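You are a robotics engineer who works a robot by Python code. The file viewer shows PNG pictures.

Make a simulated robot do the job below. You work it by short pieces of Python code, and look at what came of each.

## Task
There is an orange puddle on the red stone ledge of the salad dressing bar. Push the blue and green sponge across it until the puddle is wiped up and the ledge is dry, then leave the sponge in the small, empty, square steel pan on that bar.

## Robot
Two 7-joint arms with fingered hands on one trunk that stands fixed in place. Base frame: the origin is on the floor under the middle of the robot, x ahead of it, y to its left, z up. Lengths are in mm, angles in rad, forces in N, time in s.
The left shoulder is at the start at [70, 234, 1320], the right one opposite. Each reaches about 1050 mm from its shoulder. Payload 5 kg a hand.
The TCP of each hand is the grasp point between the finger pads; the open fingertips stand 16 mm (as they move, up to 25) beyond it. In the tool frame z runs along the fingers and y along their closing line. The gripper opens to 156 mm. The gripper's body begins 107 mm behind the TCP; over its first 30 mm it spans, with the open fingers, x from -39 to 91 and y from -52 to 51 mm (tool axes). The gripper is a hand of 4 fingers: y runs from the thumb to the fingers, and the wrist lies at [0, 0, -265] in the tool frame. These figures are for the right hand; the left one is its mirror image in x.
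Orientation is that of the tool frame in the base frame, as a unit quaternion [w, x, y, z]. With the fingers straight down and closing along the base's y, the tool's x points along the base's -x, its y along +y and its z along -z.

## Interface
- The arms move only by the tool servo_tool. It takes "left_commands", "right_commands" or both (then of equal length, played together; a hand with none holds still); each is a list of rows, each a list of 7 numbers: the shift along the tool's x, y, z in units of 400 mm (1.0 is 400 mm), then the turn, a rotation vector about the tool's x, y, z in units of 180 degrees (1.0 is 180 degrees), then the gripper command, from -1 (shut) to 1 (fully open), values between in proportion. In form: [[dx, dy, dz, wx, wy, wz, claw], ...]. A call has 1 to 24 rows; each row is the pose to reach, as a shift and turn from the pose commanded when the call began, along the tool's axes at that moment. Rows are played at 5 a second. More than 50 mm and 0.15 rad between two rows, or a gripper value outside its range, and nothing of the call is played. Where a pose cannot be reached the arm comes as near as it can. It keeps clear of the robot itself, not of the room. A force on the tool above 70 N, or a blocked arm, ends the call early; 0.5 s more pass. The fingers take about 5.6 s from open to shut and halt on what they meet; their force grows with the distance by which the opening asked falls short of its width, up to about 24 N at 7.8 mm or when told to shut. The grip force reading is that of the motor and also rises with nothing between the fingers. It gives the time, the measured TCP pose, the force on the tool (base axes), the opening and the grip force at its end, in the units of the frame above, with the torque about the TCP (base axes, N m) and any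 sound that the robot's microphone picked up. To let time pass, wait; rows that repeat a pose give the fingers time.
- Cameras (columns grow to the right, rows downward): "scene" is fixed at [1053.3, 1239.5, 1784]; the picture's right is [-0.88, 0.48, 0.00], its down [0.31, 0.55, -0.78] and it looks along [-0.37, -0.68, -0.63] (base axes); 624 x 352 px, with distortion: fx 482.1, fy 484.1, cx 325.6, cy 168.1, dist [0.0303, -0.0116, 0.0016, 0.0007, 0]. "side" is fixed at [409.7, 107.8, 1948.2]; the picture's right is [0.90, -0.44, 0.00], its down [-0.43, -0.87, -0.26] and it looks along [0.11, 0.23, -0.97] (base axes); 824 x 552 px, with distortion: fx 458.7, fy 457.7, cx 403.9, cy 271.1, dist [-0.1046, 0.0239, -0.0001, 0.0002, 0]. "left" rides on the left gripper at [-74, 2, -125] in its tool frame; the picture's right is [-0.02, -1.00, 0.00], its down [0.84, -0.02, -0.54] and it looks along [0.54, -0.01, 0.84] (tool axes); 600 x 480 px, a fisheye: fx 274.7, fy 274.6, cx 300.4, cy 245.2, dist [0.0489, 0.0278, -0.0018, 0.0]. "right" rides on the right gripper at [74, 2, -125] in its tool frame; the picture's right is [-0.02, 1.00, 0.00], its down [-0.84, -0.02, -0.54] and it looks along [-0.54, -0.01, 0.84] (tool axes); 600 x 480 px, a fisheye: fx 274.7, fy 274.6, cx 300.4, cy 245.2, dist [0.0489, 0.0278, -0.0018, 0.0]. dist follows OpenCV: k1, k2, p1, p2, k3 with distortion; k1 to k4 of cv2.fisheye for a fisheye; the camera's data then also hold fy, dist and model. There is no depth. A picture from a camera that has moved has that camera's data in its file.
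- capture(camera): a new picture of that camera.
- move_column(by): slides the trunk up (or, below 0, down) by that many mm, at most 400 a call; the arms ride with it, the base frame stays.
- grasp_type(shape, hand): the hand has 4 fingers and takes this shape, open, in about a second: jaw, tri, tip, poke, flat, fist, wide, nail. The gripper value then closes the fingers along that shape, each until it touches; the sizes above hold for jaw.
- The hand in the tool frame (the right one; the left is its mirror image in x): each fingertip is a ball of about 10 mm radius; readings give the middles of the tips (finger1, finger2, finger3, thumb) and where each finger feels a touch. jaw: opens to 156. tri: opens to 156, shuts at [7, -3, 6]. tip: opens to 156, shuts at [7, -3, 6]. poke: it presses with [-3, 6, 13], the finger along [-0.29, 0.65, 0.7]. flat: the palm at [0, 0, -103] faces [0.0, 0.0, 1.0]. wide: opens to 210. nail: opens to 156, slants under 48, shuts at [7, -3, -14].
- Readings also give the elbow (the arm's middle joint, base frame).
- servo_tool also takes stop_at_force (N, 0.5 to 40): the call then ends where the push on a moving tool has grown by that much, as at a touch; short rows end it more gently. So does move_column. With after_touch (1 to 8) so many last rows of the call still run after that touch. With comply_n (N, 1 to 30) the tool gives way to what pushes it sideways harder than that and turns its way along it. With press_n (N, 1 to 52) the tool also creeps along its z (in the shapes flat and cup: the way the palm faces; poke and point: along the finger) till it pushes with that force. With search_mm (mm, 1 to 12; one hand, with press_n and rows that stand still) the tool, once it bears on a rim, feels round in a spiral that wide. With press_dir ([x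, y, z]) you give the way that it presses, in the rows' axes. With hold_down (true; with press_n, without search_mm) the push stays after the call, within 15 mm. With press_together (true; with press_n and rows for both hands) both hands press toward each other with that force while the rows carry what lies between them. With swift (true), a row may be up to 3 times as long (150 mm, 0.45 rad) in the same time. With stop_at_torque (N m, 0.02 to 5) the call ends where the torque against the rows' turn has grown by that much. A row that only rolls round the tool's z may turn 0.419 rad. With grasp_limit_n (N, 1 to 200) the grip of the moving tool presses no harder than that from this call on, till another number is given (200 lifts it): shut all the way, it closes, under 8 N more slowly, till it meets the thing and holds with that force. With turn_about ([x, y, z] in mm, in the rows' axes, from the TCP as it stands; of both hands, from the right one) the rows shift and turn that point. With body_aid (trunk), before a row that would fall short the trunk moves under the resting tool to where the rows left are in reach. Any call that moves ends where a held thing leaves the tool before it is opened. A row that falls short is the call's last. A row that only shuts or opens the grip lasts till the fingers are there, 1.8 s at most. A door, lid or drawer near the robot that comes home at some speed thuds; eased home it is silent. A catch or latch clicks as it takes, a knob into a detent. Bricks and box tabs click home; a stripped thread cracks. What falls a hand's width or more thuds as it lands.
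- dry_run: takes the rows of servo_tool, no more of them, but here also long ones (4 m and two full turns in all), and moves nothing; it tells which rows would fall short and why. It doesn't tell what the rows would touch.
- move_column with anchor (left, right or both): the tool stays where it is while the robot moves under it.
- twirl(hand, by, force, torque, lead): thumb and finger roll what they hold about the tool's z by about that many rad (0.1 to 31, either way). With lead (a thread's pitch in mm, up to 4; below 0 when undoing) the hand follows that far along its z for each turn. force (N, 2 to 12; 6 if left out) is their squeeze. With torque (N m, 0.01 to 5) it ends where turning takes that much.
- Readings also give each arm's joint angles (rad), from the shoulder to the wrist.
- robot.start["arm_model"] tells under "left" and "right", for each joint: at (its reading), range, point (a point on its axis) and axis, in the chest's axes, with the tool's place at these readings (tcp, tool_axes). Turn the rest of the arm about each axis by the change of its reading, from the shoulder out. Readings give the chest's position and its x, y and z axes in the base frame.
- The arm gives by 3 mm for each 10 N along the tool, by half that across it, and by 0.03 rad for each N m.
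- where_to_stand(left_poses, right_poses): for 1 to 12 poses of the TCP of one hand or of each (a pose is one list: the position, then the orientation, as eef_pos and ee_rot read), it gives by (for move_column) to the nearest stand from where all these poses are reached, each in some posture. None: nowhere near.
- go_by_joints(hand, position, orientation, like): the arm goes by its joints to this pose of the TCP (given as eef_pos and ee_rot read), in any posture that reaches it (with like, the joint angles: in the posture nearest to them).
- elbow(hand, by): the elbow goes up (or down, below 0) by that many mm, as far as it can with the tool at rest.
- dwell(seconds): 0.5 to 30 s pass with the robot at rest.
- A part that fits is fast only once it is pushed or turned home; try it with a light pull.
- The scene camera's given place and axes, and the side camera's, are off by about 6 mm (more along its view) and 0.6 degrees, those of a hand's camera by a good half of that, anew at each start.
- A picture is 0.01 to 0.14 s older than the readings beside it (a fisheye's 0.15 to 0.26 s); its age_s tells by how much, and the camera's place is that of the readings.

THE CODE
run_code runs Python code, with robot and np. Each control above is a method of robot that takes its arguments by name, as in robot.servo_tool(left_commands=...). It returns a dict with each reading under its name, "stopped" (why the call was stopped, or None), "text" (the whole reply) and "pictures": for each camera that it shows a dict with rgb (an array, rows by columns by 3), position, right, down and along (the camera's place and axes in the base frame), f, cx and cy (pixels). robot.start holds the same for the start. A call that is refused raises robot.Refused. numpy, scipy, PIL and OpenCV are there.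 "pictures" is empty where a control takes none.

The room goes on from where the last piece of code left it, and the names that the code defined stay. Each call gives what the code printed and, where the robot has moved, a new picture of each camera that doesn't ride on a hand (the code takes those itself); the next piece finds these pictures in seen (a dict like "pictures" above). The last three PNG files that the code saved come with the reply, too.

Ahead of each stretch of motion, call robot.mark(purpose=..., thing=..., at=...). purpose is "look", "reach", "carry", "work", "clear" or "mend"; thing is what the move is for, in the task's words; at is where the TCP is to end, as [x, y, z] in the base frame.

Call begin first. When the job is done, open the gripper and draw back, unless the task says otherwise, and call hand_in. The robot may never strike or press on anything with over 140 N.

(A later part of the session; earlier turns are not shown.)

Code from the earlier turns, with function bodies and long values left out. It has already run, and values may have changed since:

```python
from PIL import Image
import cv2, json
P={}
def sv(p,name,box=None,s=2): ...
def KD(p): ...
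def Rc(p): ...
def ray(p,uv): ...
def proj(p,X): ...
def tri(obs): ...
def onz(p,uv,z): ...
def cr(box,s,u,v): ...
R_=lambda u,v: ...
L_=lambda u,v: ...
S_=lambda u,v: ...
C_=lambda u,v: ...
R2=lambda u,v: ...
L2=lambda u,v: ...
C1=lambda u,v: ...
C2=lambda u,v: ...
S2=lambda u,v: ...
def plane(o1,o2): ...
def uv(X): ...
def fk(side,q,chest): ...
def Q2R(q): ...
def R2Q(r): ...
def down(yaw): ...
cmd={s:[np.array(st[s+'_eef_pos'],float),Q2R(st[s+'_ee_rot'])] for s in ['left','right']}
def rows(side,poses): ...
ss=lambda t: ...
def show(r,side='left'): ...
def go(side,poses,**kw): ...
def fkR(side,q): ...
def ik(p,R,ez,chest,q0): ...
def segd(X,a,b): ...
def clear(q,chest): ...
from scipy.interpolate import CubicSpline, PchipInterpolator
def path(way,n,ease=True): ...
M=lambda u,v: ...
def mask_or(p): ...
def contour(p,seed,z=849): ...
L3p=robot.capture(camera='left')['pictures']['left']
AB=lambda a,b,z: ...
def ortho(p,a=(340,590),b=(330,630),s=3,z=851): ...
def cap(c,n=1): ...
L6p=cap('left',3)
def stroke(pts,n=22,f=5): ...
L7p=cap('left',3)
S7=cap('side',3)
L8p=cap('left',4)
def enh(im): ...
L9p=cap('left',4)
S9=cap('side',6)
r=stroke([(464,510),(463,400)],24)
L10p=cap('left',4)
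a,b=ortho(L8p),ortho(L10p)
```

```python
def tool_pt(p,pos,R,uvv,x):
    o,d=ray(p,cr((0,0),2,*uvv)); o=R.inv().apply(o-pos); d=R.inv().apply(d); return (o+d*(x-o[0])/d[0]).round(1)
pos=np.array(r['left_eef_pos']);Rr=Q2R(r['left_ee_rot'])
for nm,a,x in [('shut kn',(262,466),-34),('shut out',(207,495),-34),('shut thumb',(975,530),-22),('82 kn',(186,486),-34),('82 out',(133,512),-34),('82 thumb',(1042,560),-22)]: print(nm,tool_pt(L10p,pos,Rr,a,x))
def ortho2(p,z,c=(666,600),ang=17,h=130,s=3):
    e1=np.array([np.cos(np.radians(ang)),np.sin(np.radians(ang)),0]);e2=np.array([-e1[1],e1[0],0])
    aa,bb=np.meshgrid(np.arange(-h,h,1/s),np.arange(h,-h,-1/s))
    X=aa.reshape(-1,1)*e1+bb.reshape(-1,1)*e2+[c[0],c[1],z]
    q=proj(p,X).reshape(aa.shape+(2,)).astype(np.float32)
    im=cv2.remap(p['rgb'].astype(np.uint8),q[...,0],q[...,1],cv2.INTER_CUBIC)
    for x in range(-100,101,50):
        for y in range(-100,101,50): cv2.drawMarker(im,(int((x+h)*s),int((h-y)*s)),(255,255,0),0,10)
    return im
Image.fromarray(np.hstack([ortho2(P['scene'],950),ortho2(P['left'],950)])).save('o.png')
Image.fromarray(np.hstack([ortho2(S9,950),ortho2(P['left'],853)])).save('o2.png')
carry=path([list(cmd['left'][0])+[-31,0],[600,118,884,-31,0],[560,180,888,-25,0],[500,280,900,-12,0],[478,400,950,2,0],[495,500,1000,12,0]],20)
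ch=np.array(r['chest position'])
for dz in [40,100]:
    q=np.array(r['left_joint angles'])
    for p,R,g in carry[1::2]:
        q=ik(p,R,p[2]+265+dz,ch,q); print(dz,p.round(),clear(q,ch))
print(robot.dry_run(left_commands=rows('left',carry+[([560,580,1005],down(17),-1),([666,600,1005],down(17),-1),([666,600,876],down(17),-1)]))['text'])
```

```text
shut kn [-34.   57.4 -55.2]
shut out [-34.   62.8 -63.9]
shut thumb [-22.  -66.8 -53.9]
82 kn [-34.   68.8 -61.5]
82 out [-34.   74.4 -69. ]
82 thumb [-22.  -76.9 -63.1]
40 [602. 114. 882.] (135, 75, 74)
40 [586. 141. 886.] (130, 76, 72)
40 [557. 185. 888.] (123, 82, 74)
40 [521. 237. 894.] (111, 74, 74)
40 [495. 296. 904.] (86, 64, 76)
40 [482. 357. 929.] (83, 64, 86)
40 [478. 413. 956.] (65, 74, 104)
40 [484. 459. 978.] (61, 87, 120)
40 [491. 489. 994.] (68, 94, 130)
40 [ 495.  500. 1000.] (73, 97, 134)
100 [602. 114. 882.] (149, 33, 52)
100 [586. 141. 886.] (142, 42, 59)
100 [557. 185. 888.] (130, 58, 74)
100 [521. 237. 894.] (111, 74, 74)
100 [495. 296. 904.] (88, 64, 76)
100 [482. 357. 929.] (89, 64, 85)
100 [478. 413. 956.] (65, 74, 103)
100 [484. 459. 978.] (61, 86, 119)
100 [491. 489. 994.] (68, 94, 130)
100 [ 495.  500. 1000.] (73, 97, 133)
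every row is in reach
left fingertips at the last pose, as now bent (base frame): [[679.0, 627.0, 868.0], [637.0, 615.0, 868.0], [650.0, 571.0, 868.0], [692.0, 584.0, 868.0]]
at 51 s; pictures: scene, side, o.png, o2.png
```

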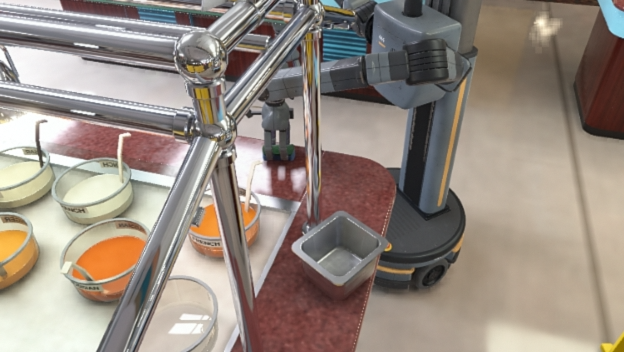

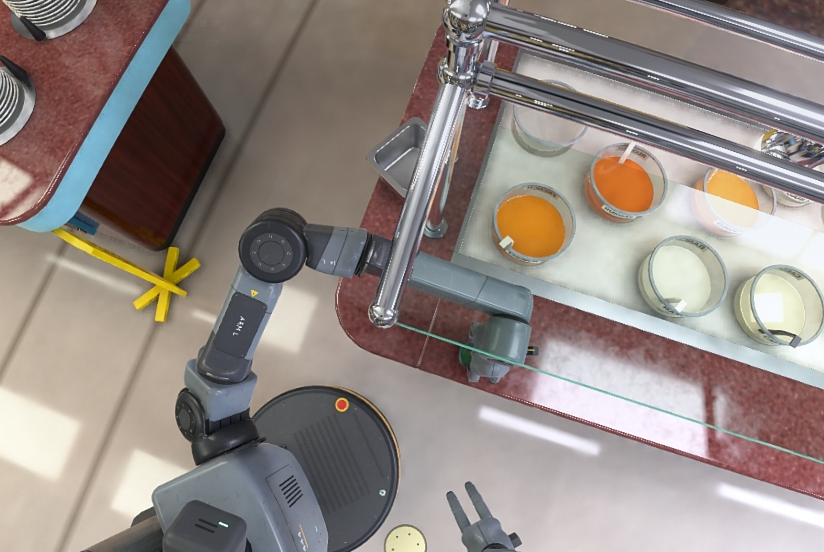

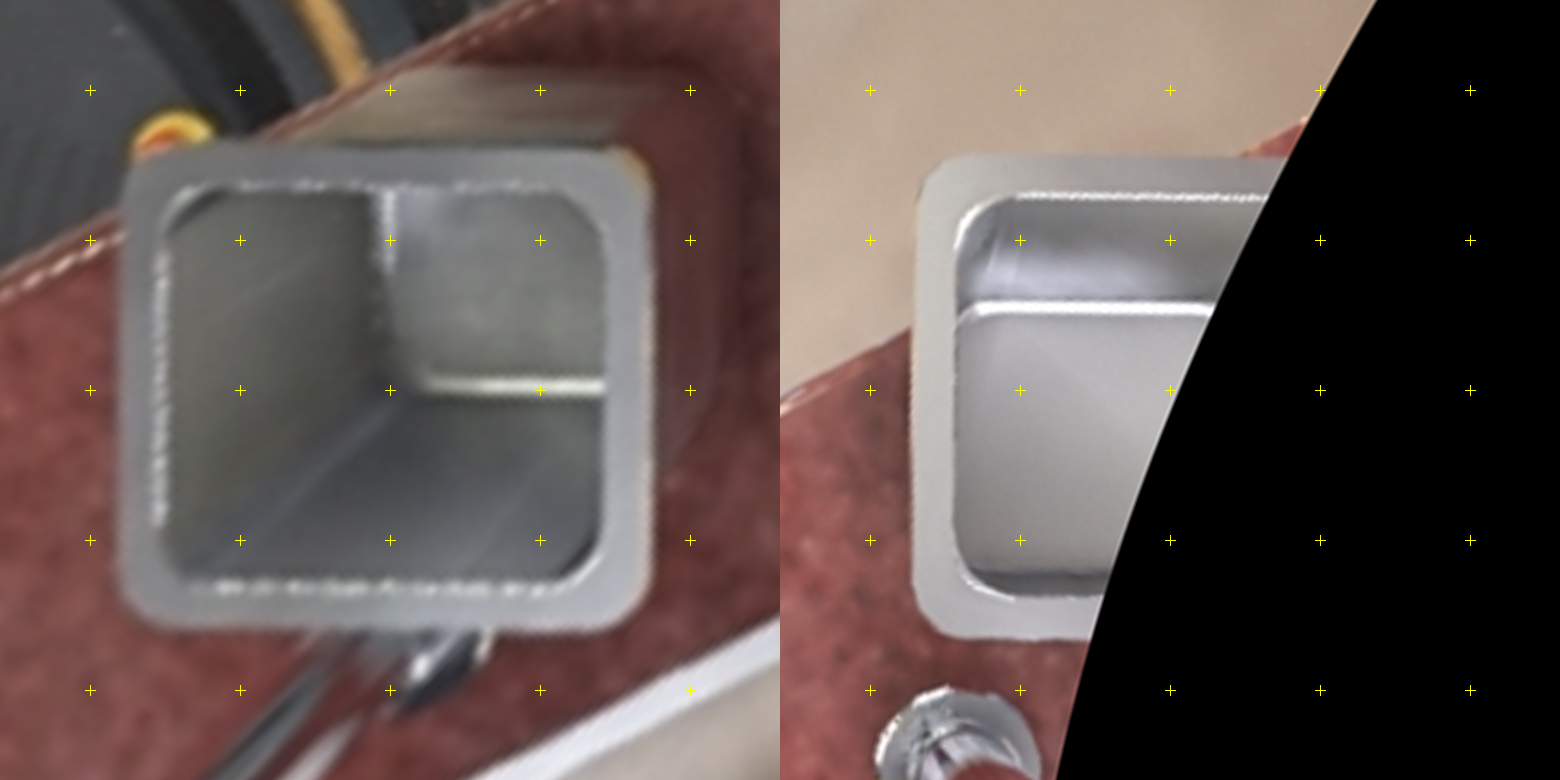

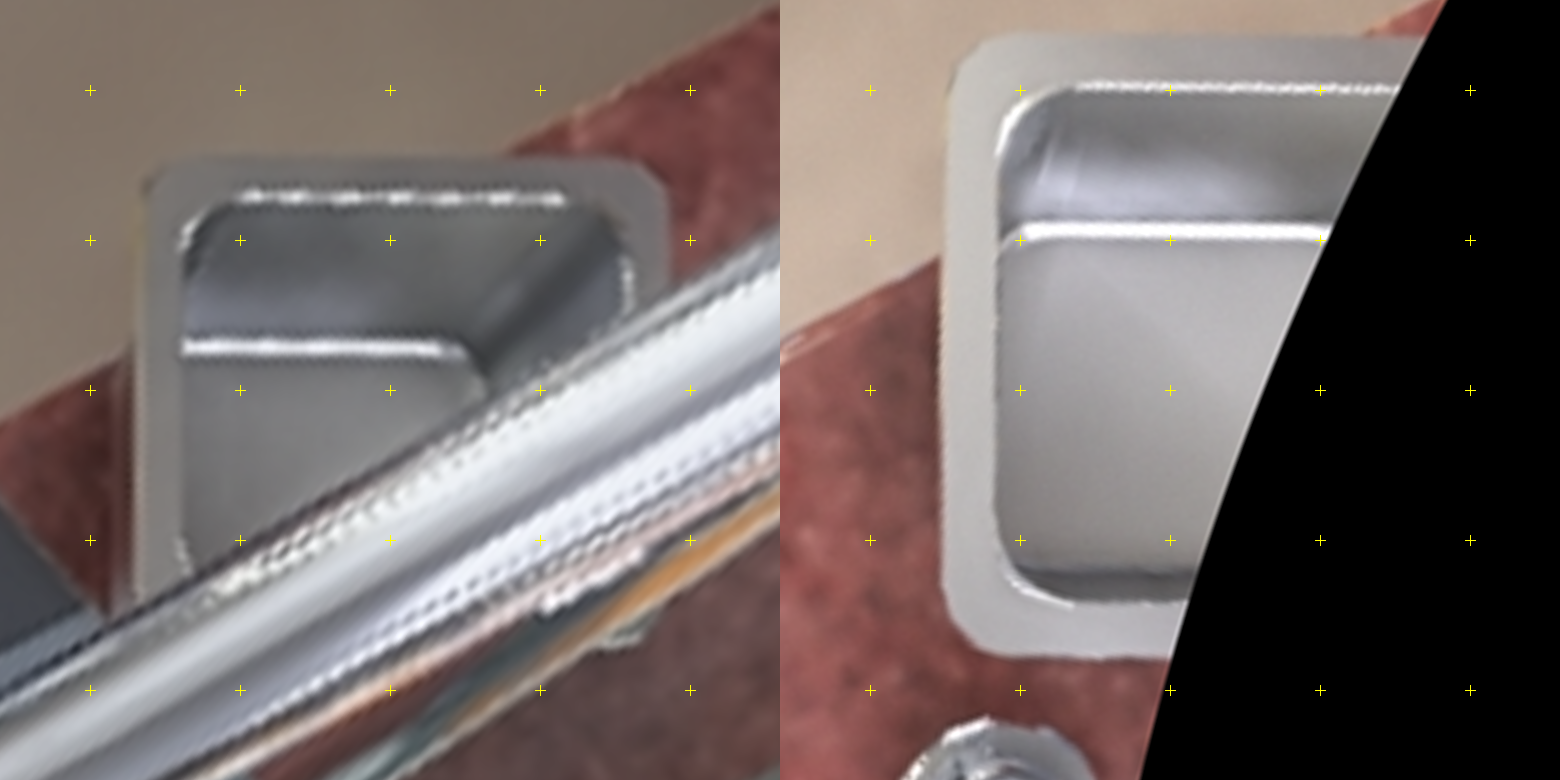

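```python
for x in [-30,-31,-32,-33,-34]:
    print(x,tool_pt(L10p,pos,Rr,(400,383),x),tool_pt(L10p,pos,Rr,(428,541),x+44),'|',tool_pt(L10p,pos,Rr,(307,391),x),tool_pt(L10p,pos,Rr,(346,544),x+44))
def fingplane(p,x,s=5):
    yy,zz=np.meshgrid(np.arange(-100,100,1/s),np.arange(-110,30,1/s))
    X=Rr.apply(np.stack([np.full(yy.size,x),yy.ravel(),zz.ravel()],1))+pos
    q=proj(L10p,X).reshape(yy.shape+(2,)).astype(np.float32)
    im=cv2.remap(p['rgb'].astype(np.uint8),q[...,0],q[...,1],cv2.INTER_CUBIC)
    for y in range(-90,91,10):
        for z in range(-100,21,10): cv2.drawMarker(im,(int((y+100)*s),int((z+110)*s)),(255,255,0) if (y%50 or z%50) else (255,0,0),0,5 if (y%50 or z%50) else 14)
    return im
Image.fromarray(np.vstack([fingplane(L10p,-33),fingplane(L3p,-33)])).save('o.png')
```

```text
-30 [-30.   48.  -11.4] [ 14.   47.4 -12.9] | [-30.   70.2 -14.6] [ 14.   70.2 -15.4]
-31 [-31.   47.  -13.9] [ 13.   46.9 -14.1] | [-31.   68.7 -17.1] [ 13.   69.5 -16.6]
-32 [-32.   46.  -16.4] [ 12.   46.4 -15.4] | [-32.   67.2 -19.5] [ 12.   68.7 -17.8]
-33 [-33.   45.  -18.9] [ 11.   45.9 -16.6] | [-33.   65.8 -21.9] [ 11.   68.  -19.1]
-34 [-34.   44.  -21.4] [ 10.   45.4 -17.8] | [-34.   64.3 -24.4] [ 10.   67.2 -20.3]
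at 51 s; pictures: o.png
```

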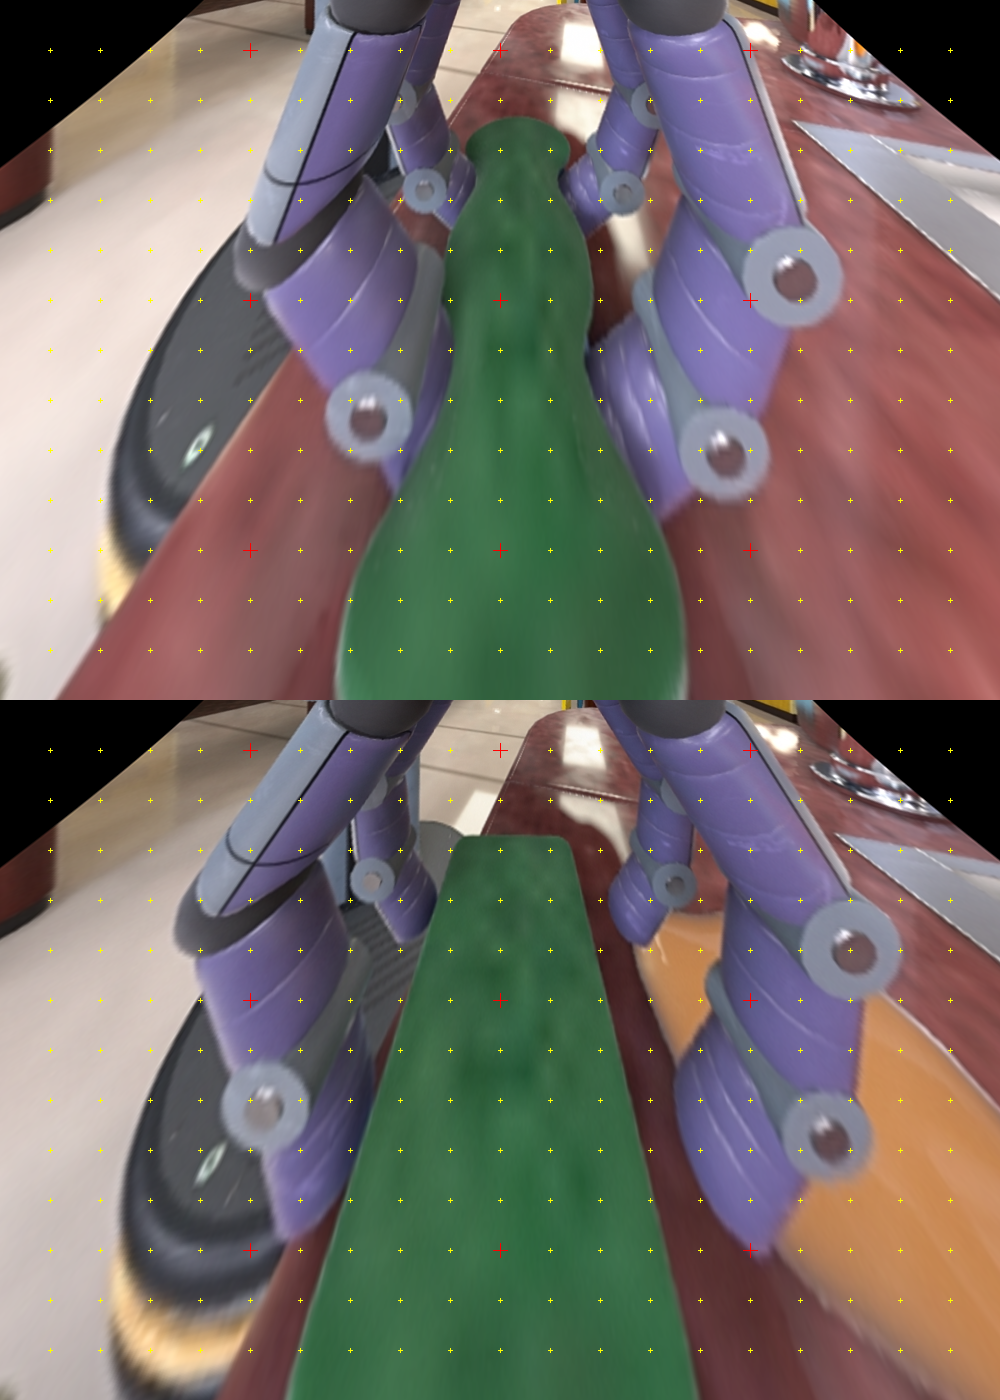

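```python
def path2(way,n,ramp=3):
    W=np.array(way,float); d=np.r_[0,np.cumsum(np.linalg.norm(np.diff(W[:,:3],axis=0),axis=1))]
    f=PchipInterpolator(d,W); v=np.minimum(1,np.minimum(np.arange(1,n+1),np.arange(n,0,-1))/(ramp+1)); ts=np.cumsum(v)/v.sum()
    return [(w[:3],down(w[3]),float(np.clip(w[4]/78-1,-1,1))) for w in f(d[-1]*ts)]
carry=path2([list(cmd['left'][0])+[-31,0],[603,112,885,-31,0],[560,180,890,-17,0],[500,280,902,7,0],[478,400,955,34,0],[510,505,1002,60,0],[585,575,1005,85,0],[668,599,998,107,0]],24)
print([round(np.linalg.norm(a[0]-b[0])) for a,b in zip(carry,carry[1:])], max((a[1].inv()*b[1]).magnitude() for a,b in zip(carry,carry[1:])))
q=np.array(r['left_joint angles']); cl=[]
for p,R,g in carry:
    q=ik(p,R,p[2]+265+(100 if p[1]<300 else 40),ch,q); cl.append(clear(q,ch))
print(np.min(cl,0))
d=robot.dry_run(left_commands=rows('left',carry))['text']; print(d)
if d.startswith('every') and np.min(cl)>25:
    robot.mark(purpose='carry',thing='blue and green sponge',at=[668,599,908])
    r=go('left',carry); print(clear(r['left_joint angles'],np.array(r['chest position'])))
    L11=cap('left',2); sv(L11,'left.png'); S11=cap('side',8)
    a=ortho(S11); Image.fromarray(np.hstack([a,enh(a)])).save('o.png')
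    Image.fromarray(ortho2(L11,951,s=4)).save('o2.png')
```

```text
[10, 21, 35, 33, 32, 32, 30, 29, 31, 32, 32, 31, 33, 33, 31, 28, 32, 33, 30, 30, 24, 16, 8] 0.1369140112399229
[66 31 49]
every row is in reach
left fingertips at the last pose, as now bent (base frame): [[638.0, 612.0, 990.0], [651.0, 570.0, 990.0], [694.0, 583.0, 990.0], [681.0, 625.0, 990.0]]
stopped: None t 56.4
   eef_pos [666.6, 597.4, 996.7]
   ee_rot [-0.001, 0.804, -0.594, 0.002]
   force [0.3, 0.0, 0.6]
   ft_torque [0.0, -0.04, -0.01]
   opening 26.3
   finger_force 8.3
   fingertips [[-22.3, 22.8, 7.0], [22.1, 23.7, 6.4], [22.2, -22.9, 6.2], [-21.8, -21.8, 6.1]]
   joint angles [-0.799, 2.236, 0.557, 0.791, -1.009, 1.644, -0.03]
   elbow [254.5, 496.6, 1211.1]
   {"left joints allow a turn about the tool's z of": [2.967, -3.142], 'chest position': [0.3, 0.2, 1070.5]}
(72, 130, 154)
at 56 s; pictures: scene, side, left.png, o.png, o2.png
```

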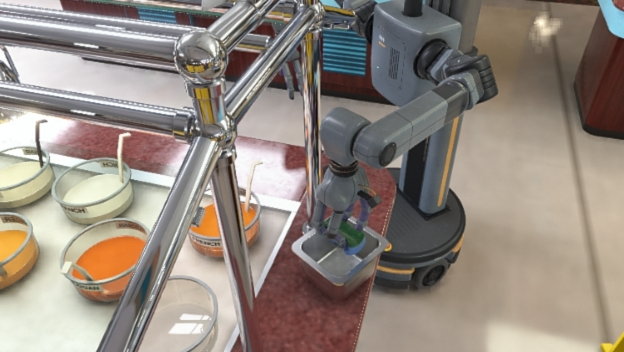

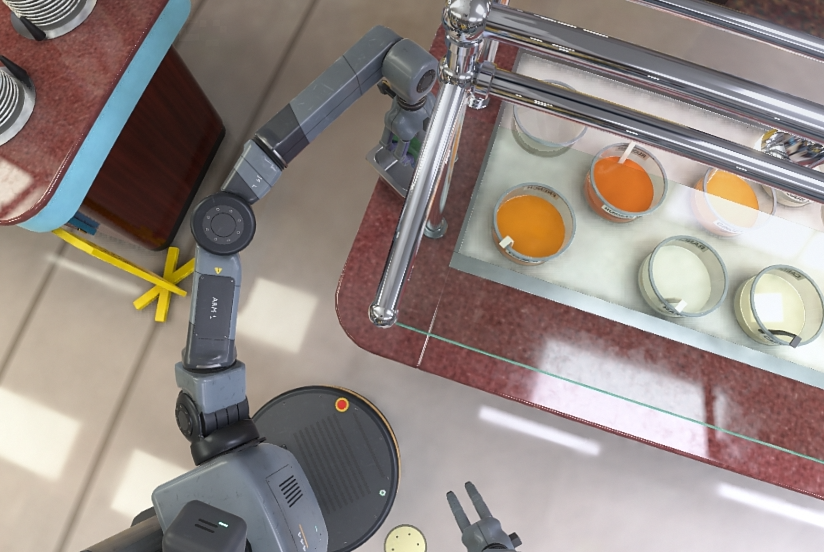

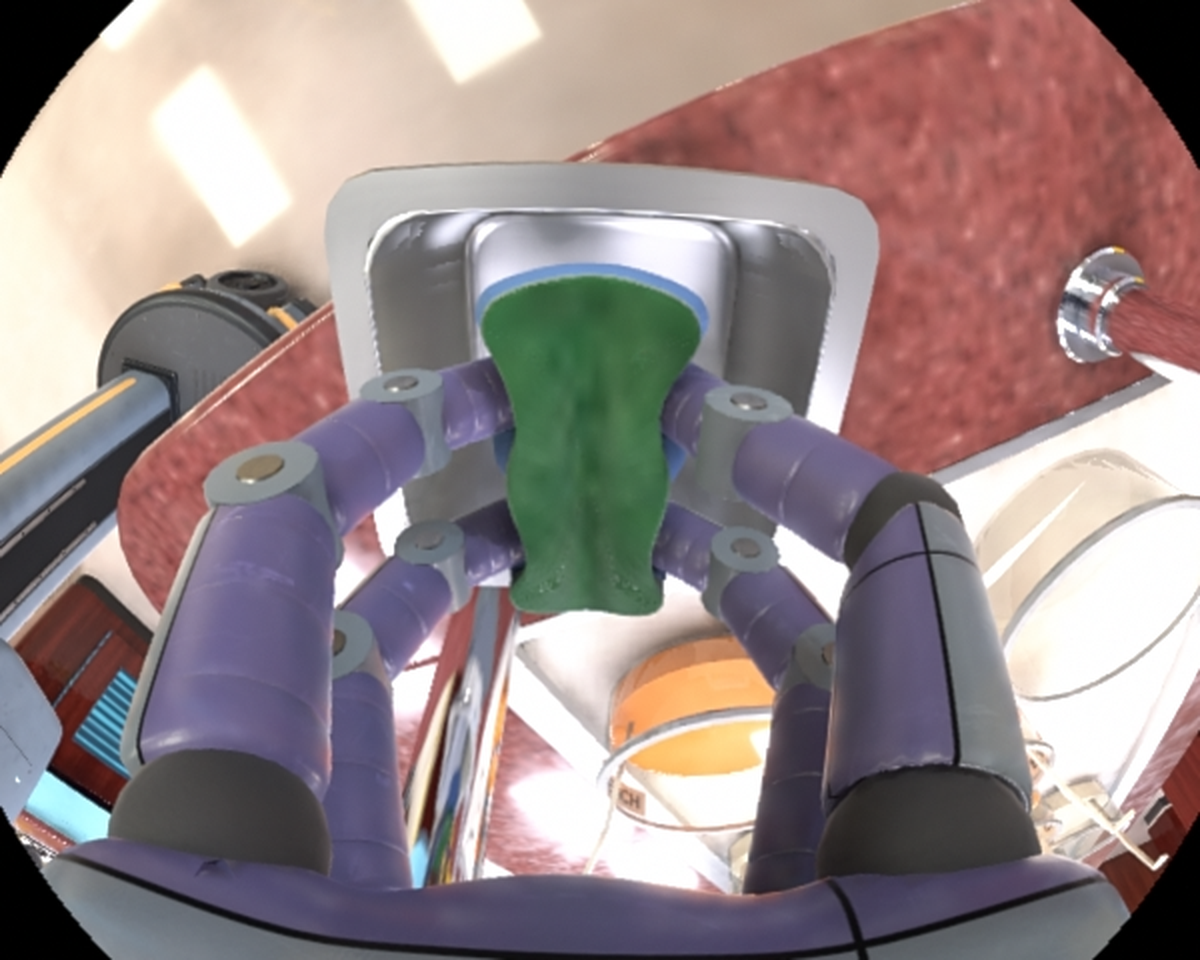

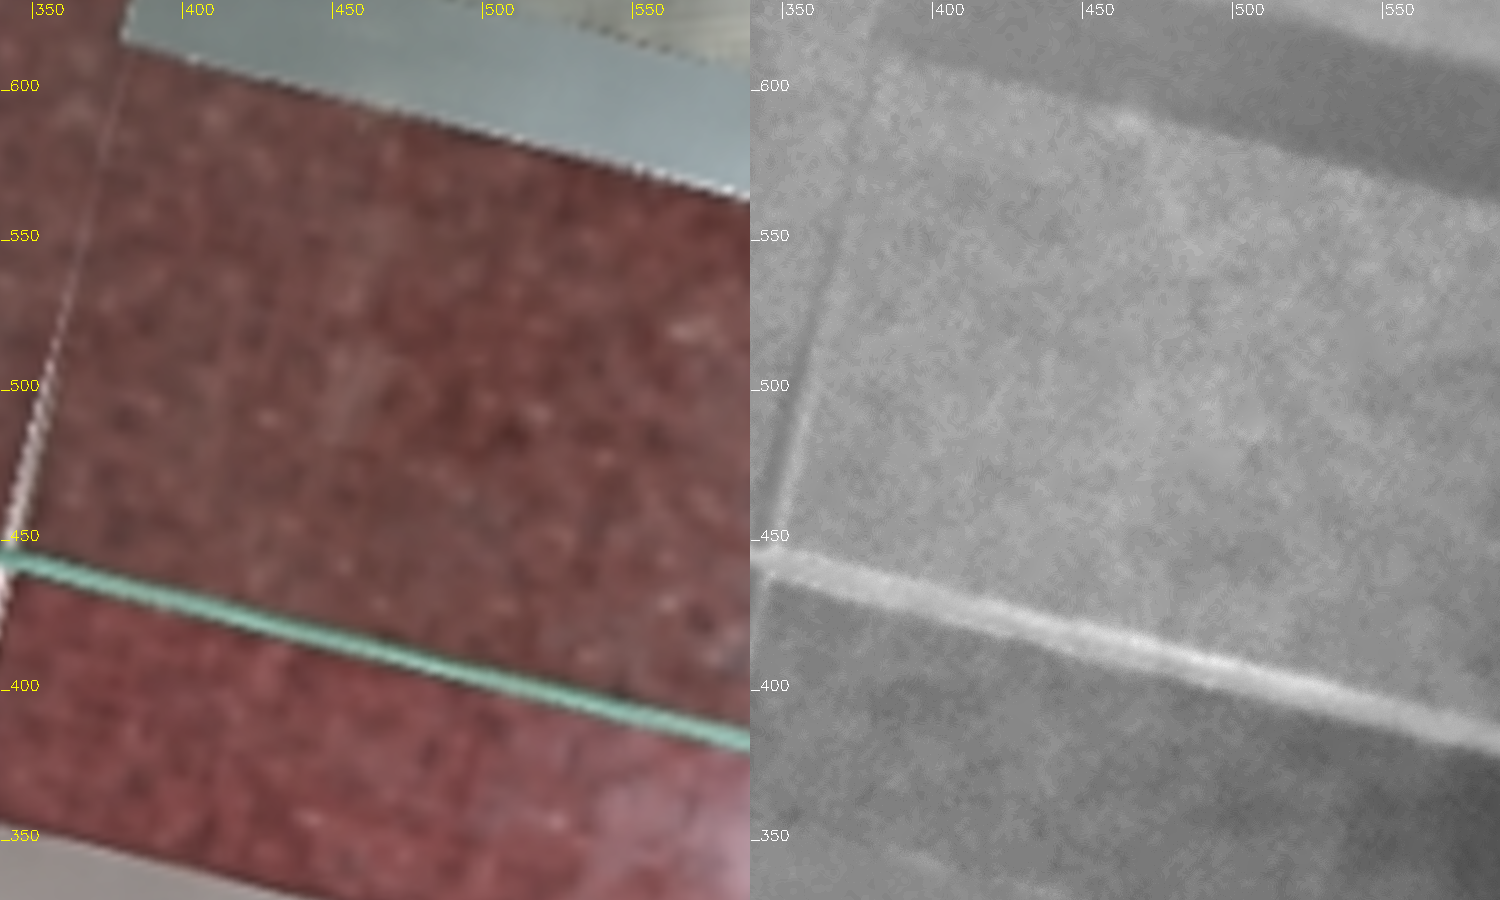

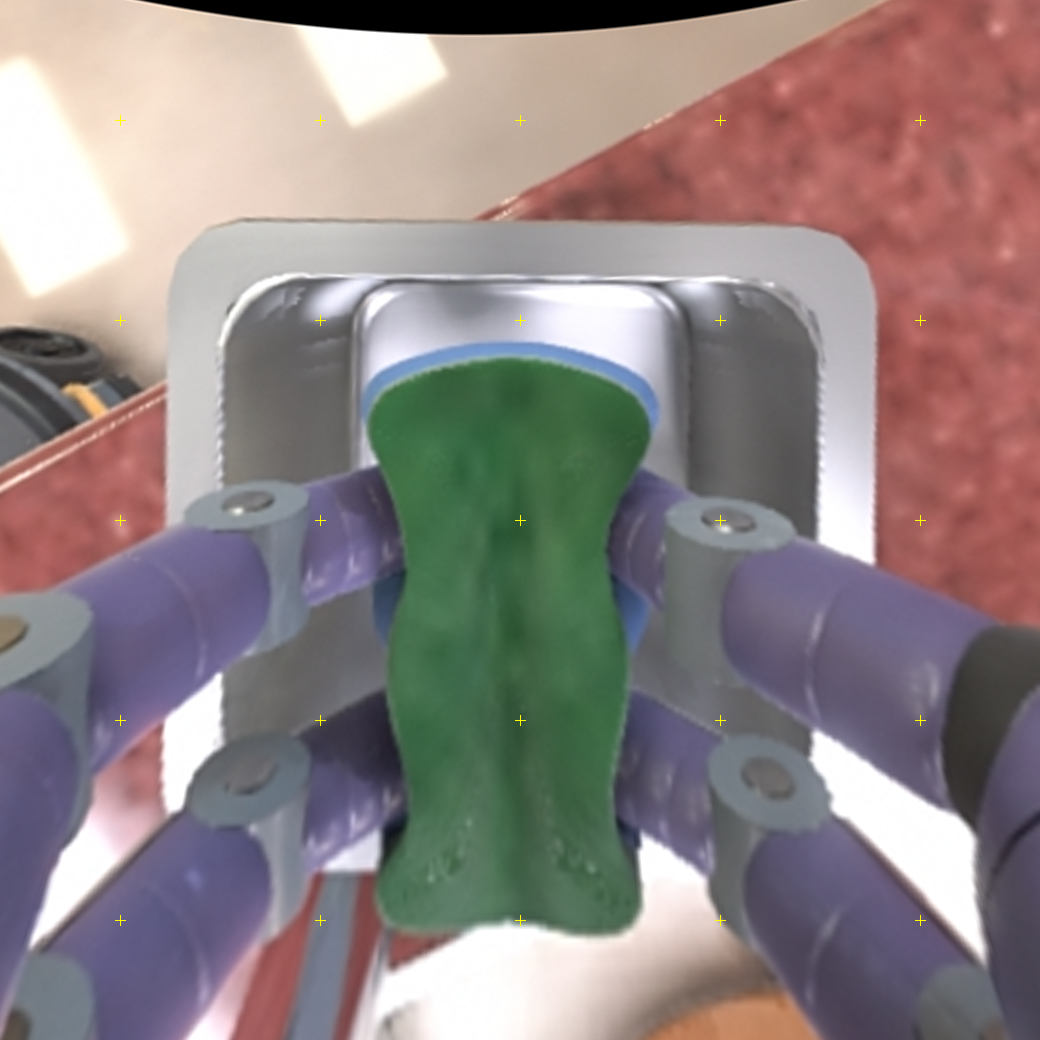

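```python
robot.mark(purpose='carry',thing='blue and green sponge',at=[670,597,924])
r=go('left',path2([list(cmd['left'][0])+[107,0],[669.8,596.8,965,106.5,0],[669.8,596.8,924,106.5,0]],7,2))
L12=cap('left'); sv(L12,'a.png',s=1.5)
if r['stopped'] is None and np.linalg.norm(r['left_force'])<3:
    robot.mark(purpose='clear',thing='blue and green sponge',at=[670,597,924])
    p,R=cmd['left']
    r=go('left',[(p,R,68/78-1)]*3)
    L13=cap('left'); sv(L13,'left.png')
    sv(cap('scene',2),'c.png',box=(270,160,410,310),s=6)
```

```text
stopped: None t 58.2
   eef_pos [669.3, 595.5, 921.8]
   ee_rot [-0.002, 0.802, -0.598, 0.002]
   force [-0.5, -0.7, 0.1]
   ft_torque [0.02, -0.03, -0.02]
   opening 26.3
   finger_force 7.7
   fingertips [[-22.3, 22.8, 7.0], [22.1, 23.7, 6.4], [22.2, -22.9, 6.2], [-21.8, -21.8, 6.1]]
   joint angles [-0.869, 2.175, 0.574, 0.883, -1.037, 1.525, 0.002]
   elbow [248.6, 512.1, 1185.3]
   {"left joints allow a turn about the tool's z of": [2.967, -3.142], 'chest position': [0.2, 0.4, 1070.1]}
stopped: None t 59.5
   eef_pos [668.9, 594.0, 922.0]
   ee_rot [-0.002, 0.802, -0.598, 0.002]
   force [-1.7, -0.1, 0.4]
   ft_torque [-0.01, 0.01, 0.0]
   opening 69.2
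   finger_force 0.0
   fingertips [[-22.1, 43.7, 6.1], [22.2, 43.9, 6.1], [22.6, -44.2, 6.5], [-21.8, -43.7, 4.9]]
   joint angles [-0.866, 2.173, 0.572, 0.89, -1.038, 1.524, 0.003]
   elbow [248.6, 512.1, 1185.3]
   {'left_mean force': [-0.32, -0.12, 0.02], 'left_touch': [None, None, [21.7, -72.3, -28.5], None], 'right_mean force': [-0.22, 0.27, -0.1], "left joints allow a turn about the tool's z of": [2.967, -3.142], 'chest position': [0.1, 0.3, 1070.1]}
at 60 s; pictures: scene, side, a.png, left.png, c.png
```

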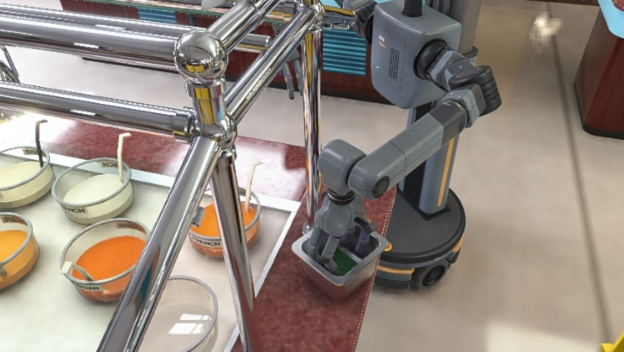

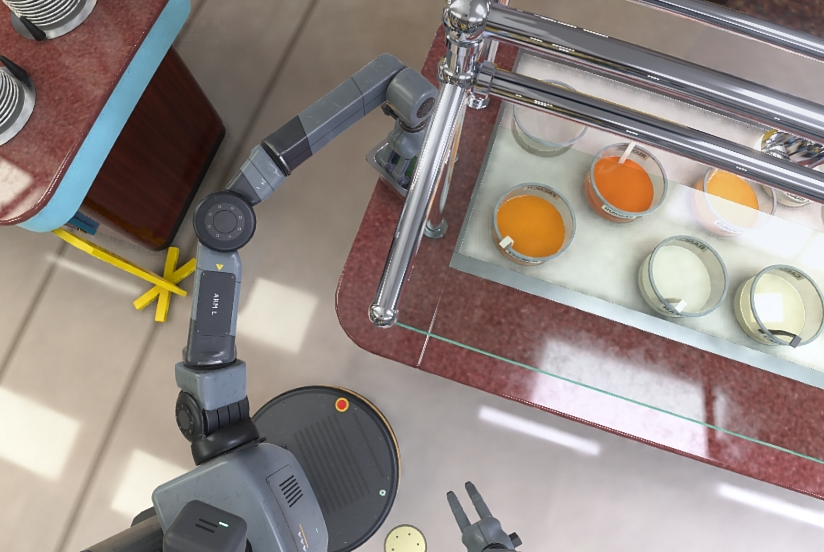

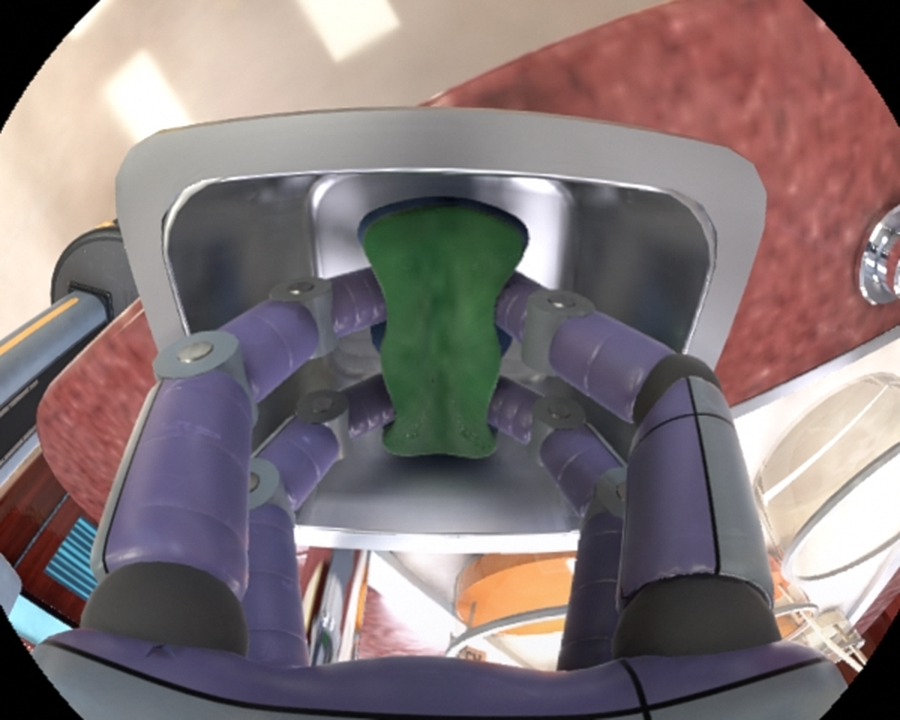

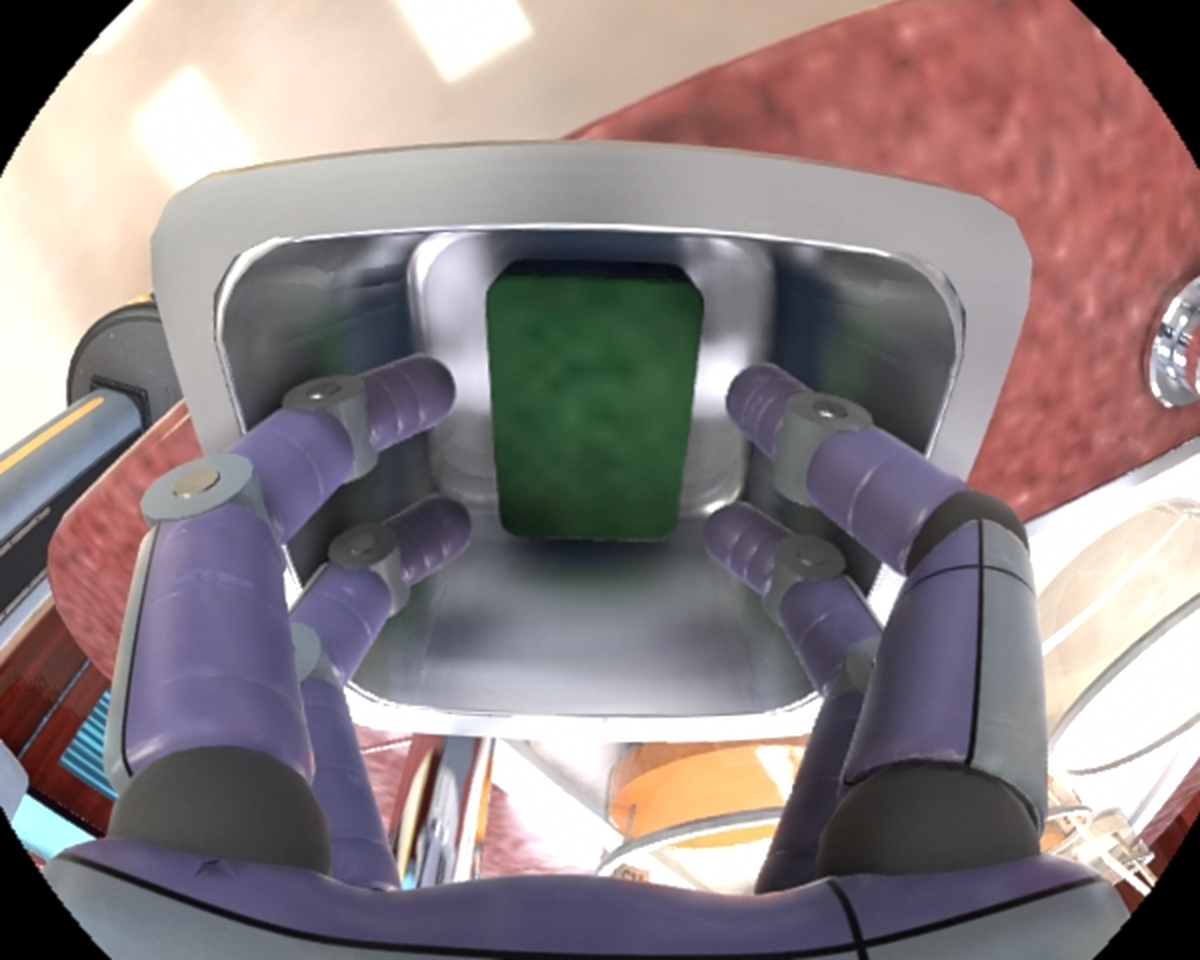

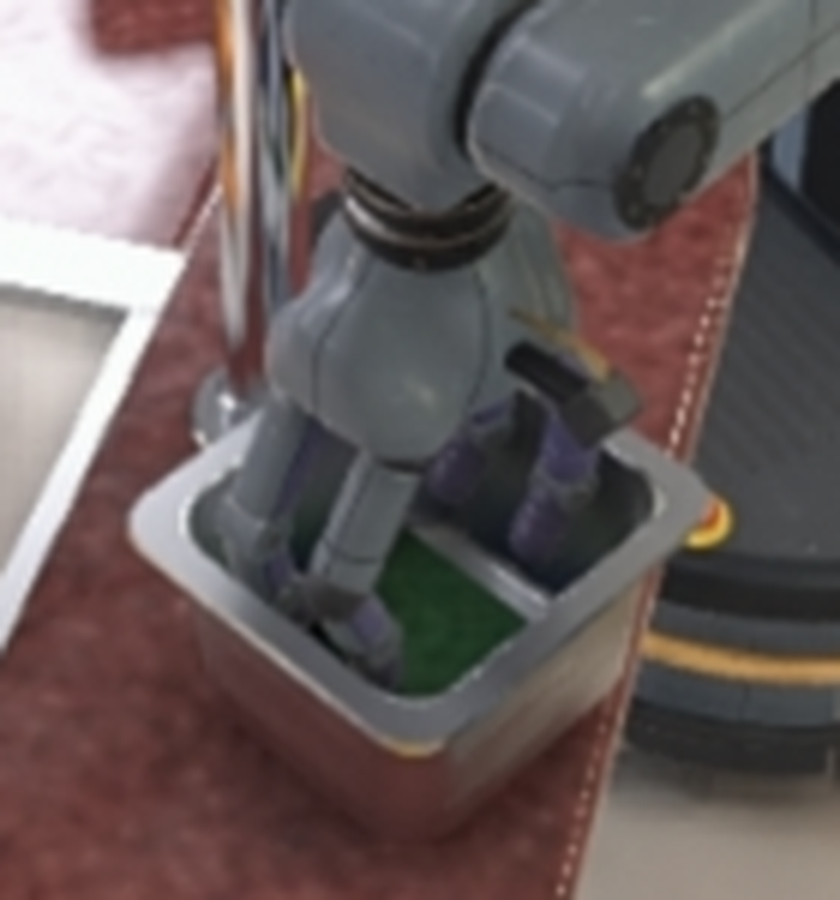

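```python
robot.mark(purpose='clear',thing='small square steel pan',at=[470,560,1040])
out=path2([list(cmd['left'][0])+[106.5,68],[668.6,596.4,940,106.5,68],[668.6,596.4,985,106.5,68],[640,591,1025,106.5,84],[470,560,1040,106.5,156]],18,3)
r=go('left',out)
L14=cap('left'); sv(L14,'left.png',s=1.5)
C14=cap('scene',4); S14=cap('side',6)
Image.fromarray(np.hstack([cv2.resize(p['rgb'][110:320,180:410].astype(np.uint8),None,fx=3.4,fy=3.4,interpolation=cv2.INTER_CUBIC) for p in (P['scene'],C14)])).save('c.png')
Image.fromarray(np.hstack([cv2.resize(p['rgb'][100:400,325:585].astype(np.uint8),None,fx=3,fy=3,interpolation=cv2.INTER_CUBIC) for p in (P['side'],S14)])).save('s.png')
```

```text
stopped: None t 63.7
   eef_pos [468.3, 560.5, 1037.5]
   ee_rot [-0.001, 0.802, -0.598, 0.001]
   force [-0.5, 0.4, 0.4]
   ft_torque [-0.03, -0.02, 0.02]
   opening 155.8
   finger_force 0.1
   fingertips [[-22.1, 88.0, 6.1], [22.5, 88.3, 5.2], [21.5, -87.5, 6.7], [-21.8, -88.1, 7.2]]
   joint angles [0.375, 1.677, 0.065, 1.534, -1.478, 2.012, 0.257]
   elbow [84.7, 581.7, 1117.8]
   {"left joints allow a turn about the tool's z of": [3.142, -2.793], 'chest position': [0.1, 0.3, 1070.1]}
at 64 s; pictures: scene, side, left.png, c.png, s.png
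```

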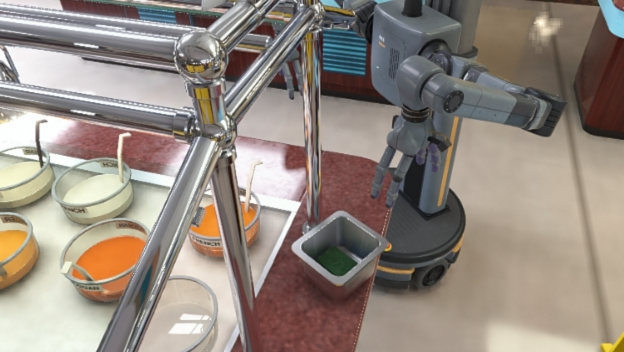

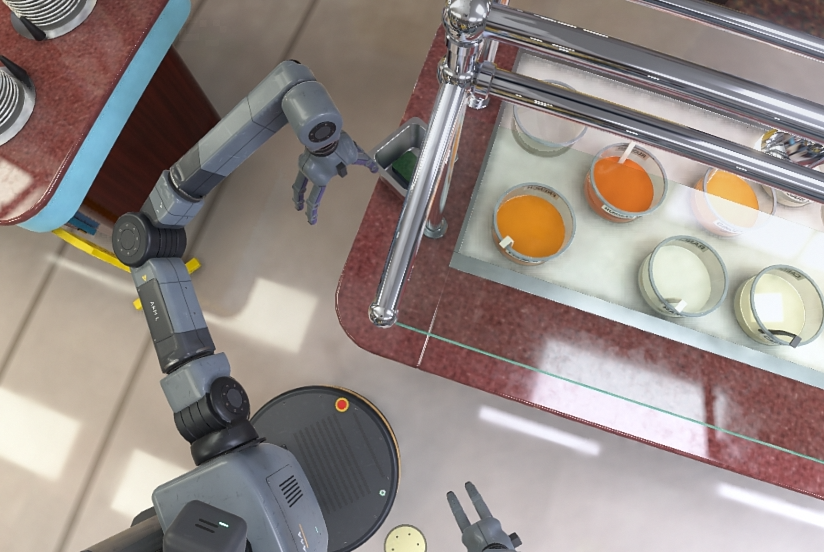

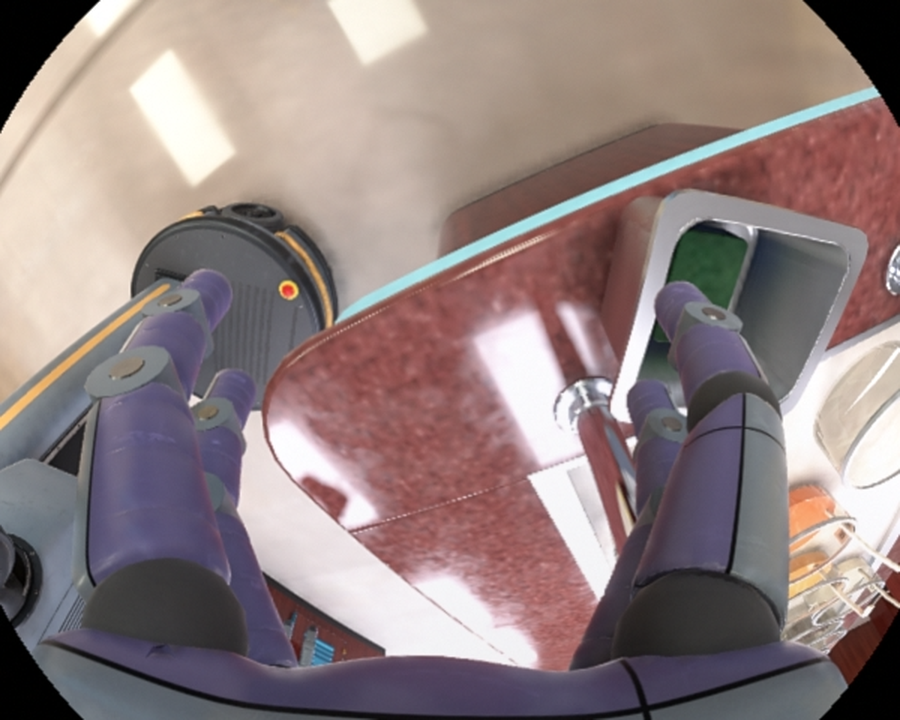

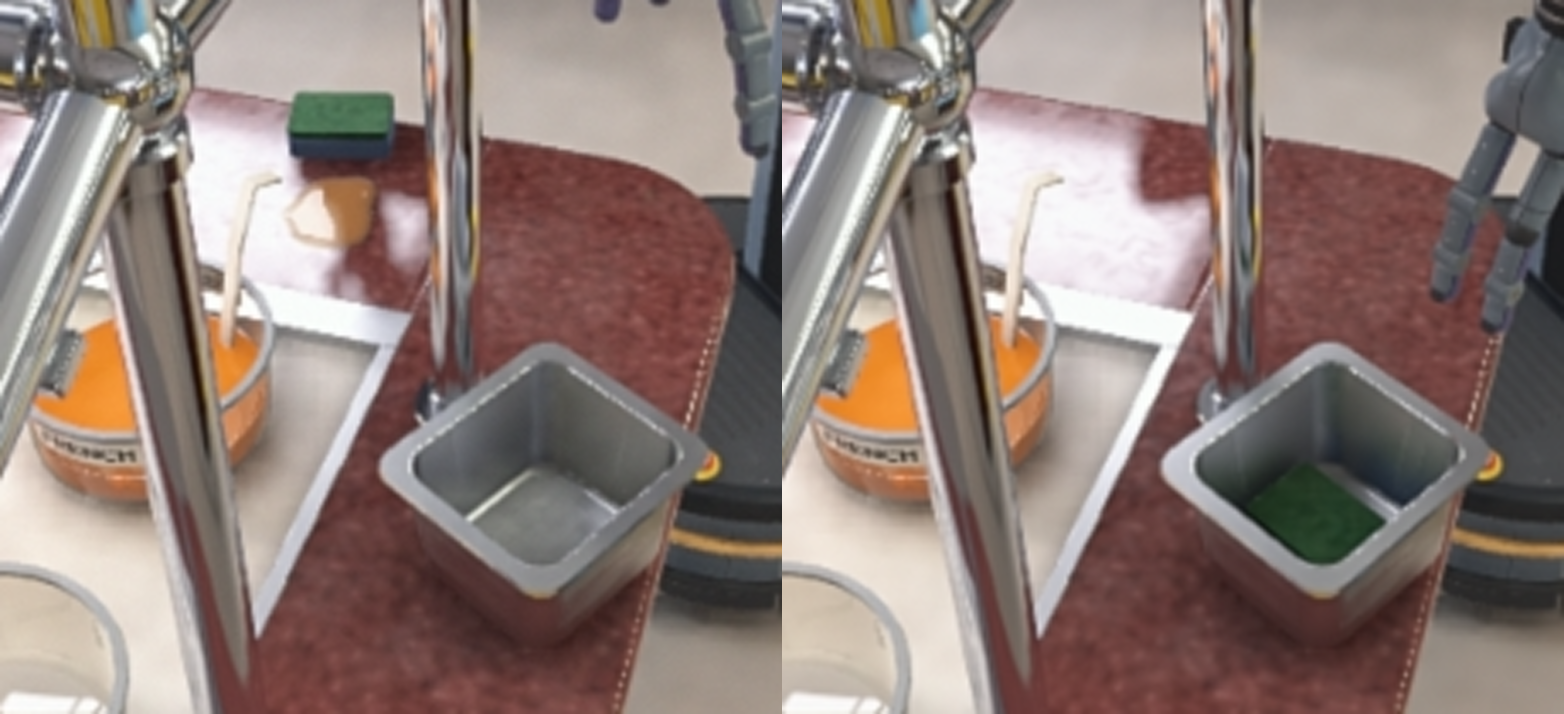

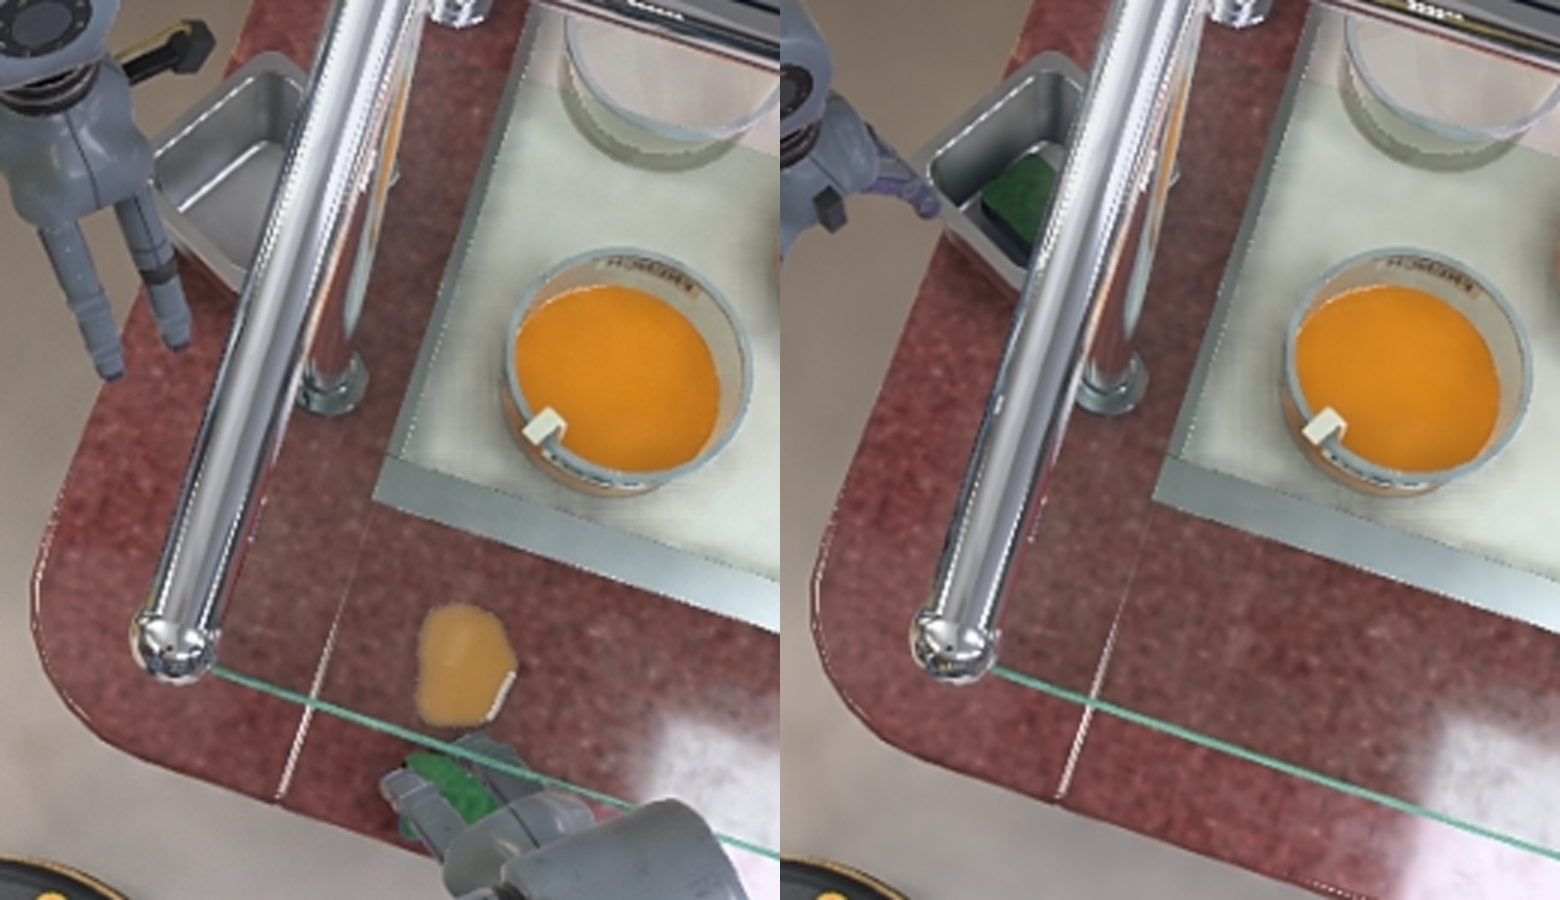

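Request:
hand_in()

```text
Handed in.
```

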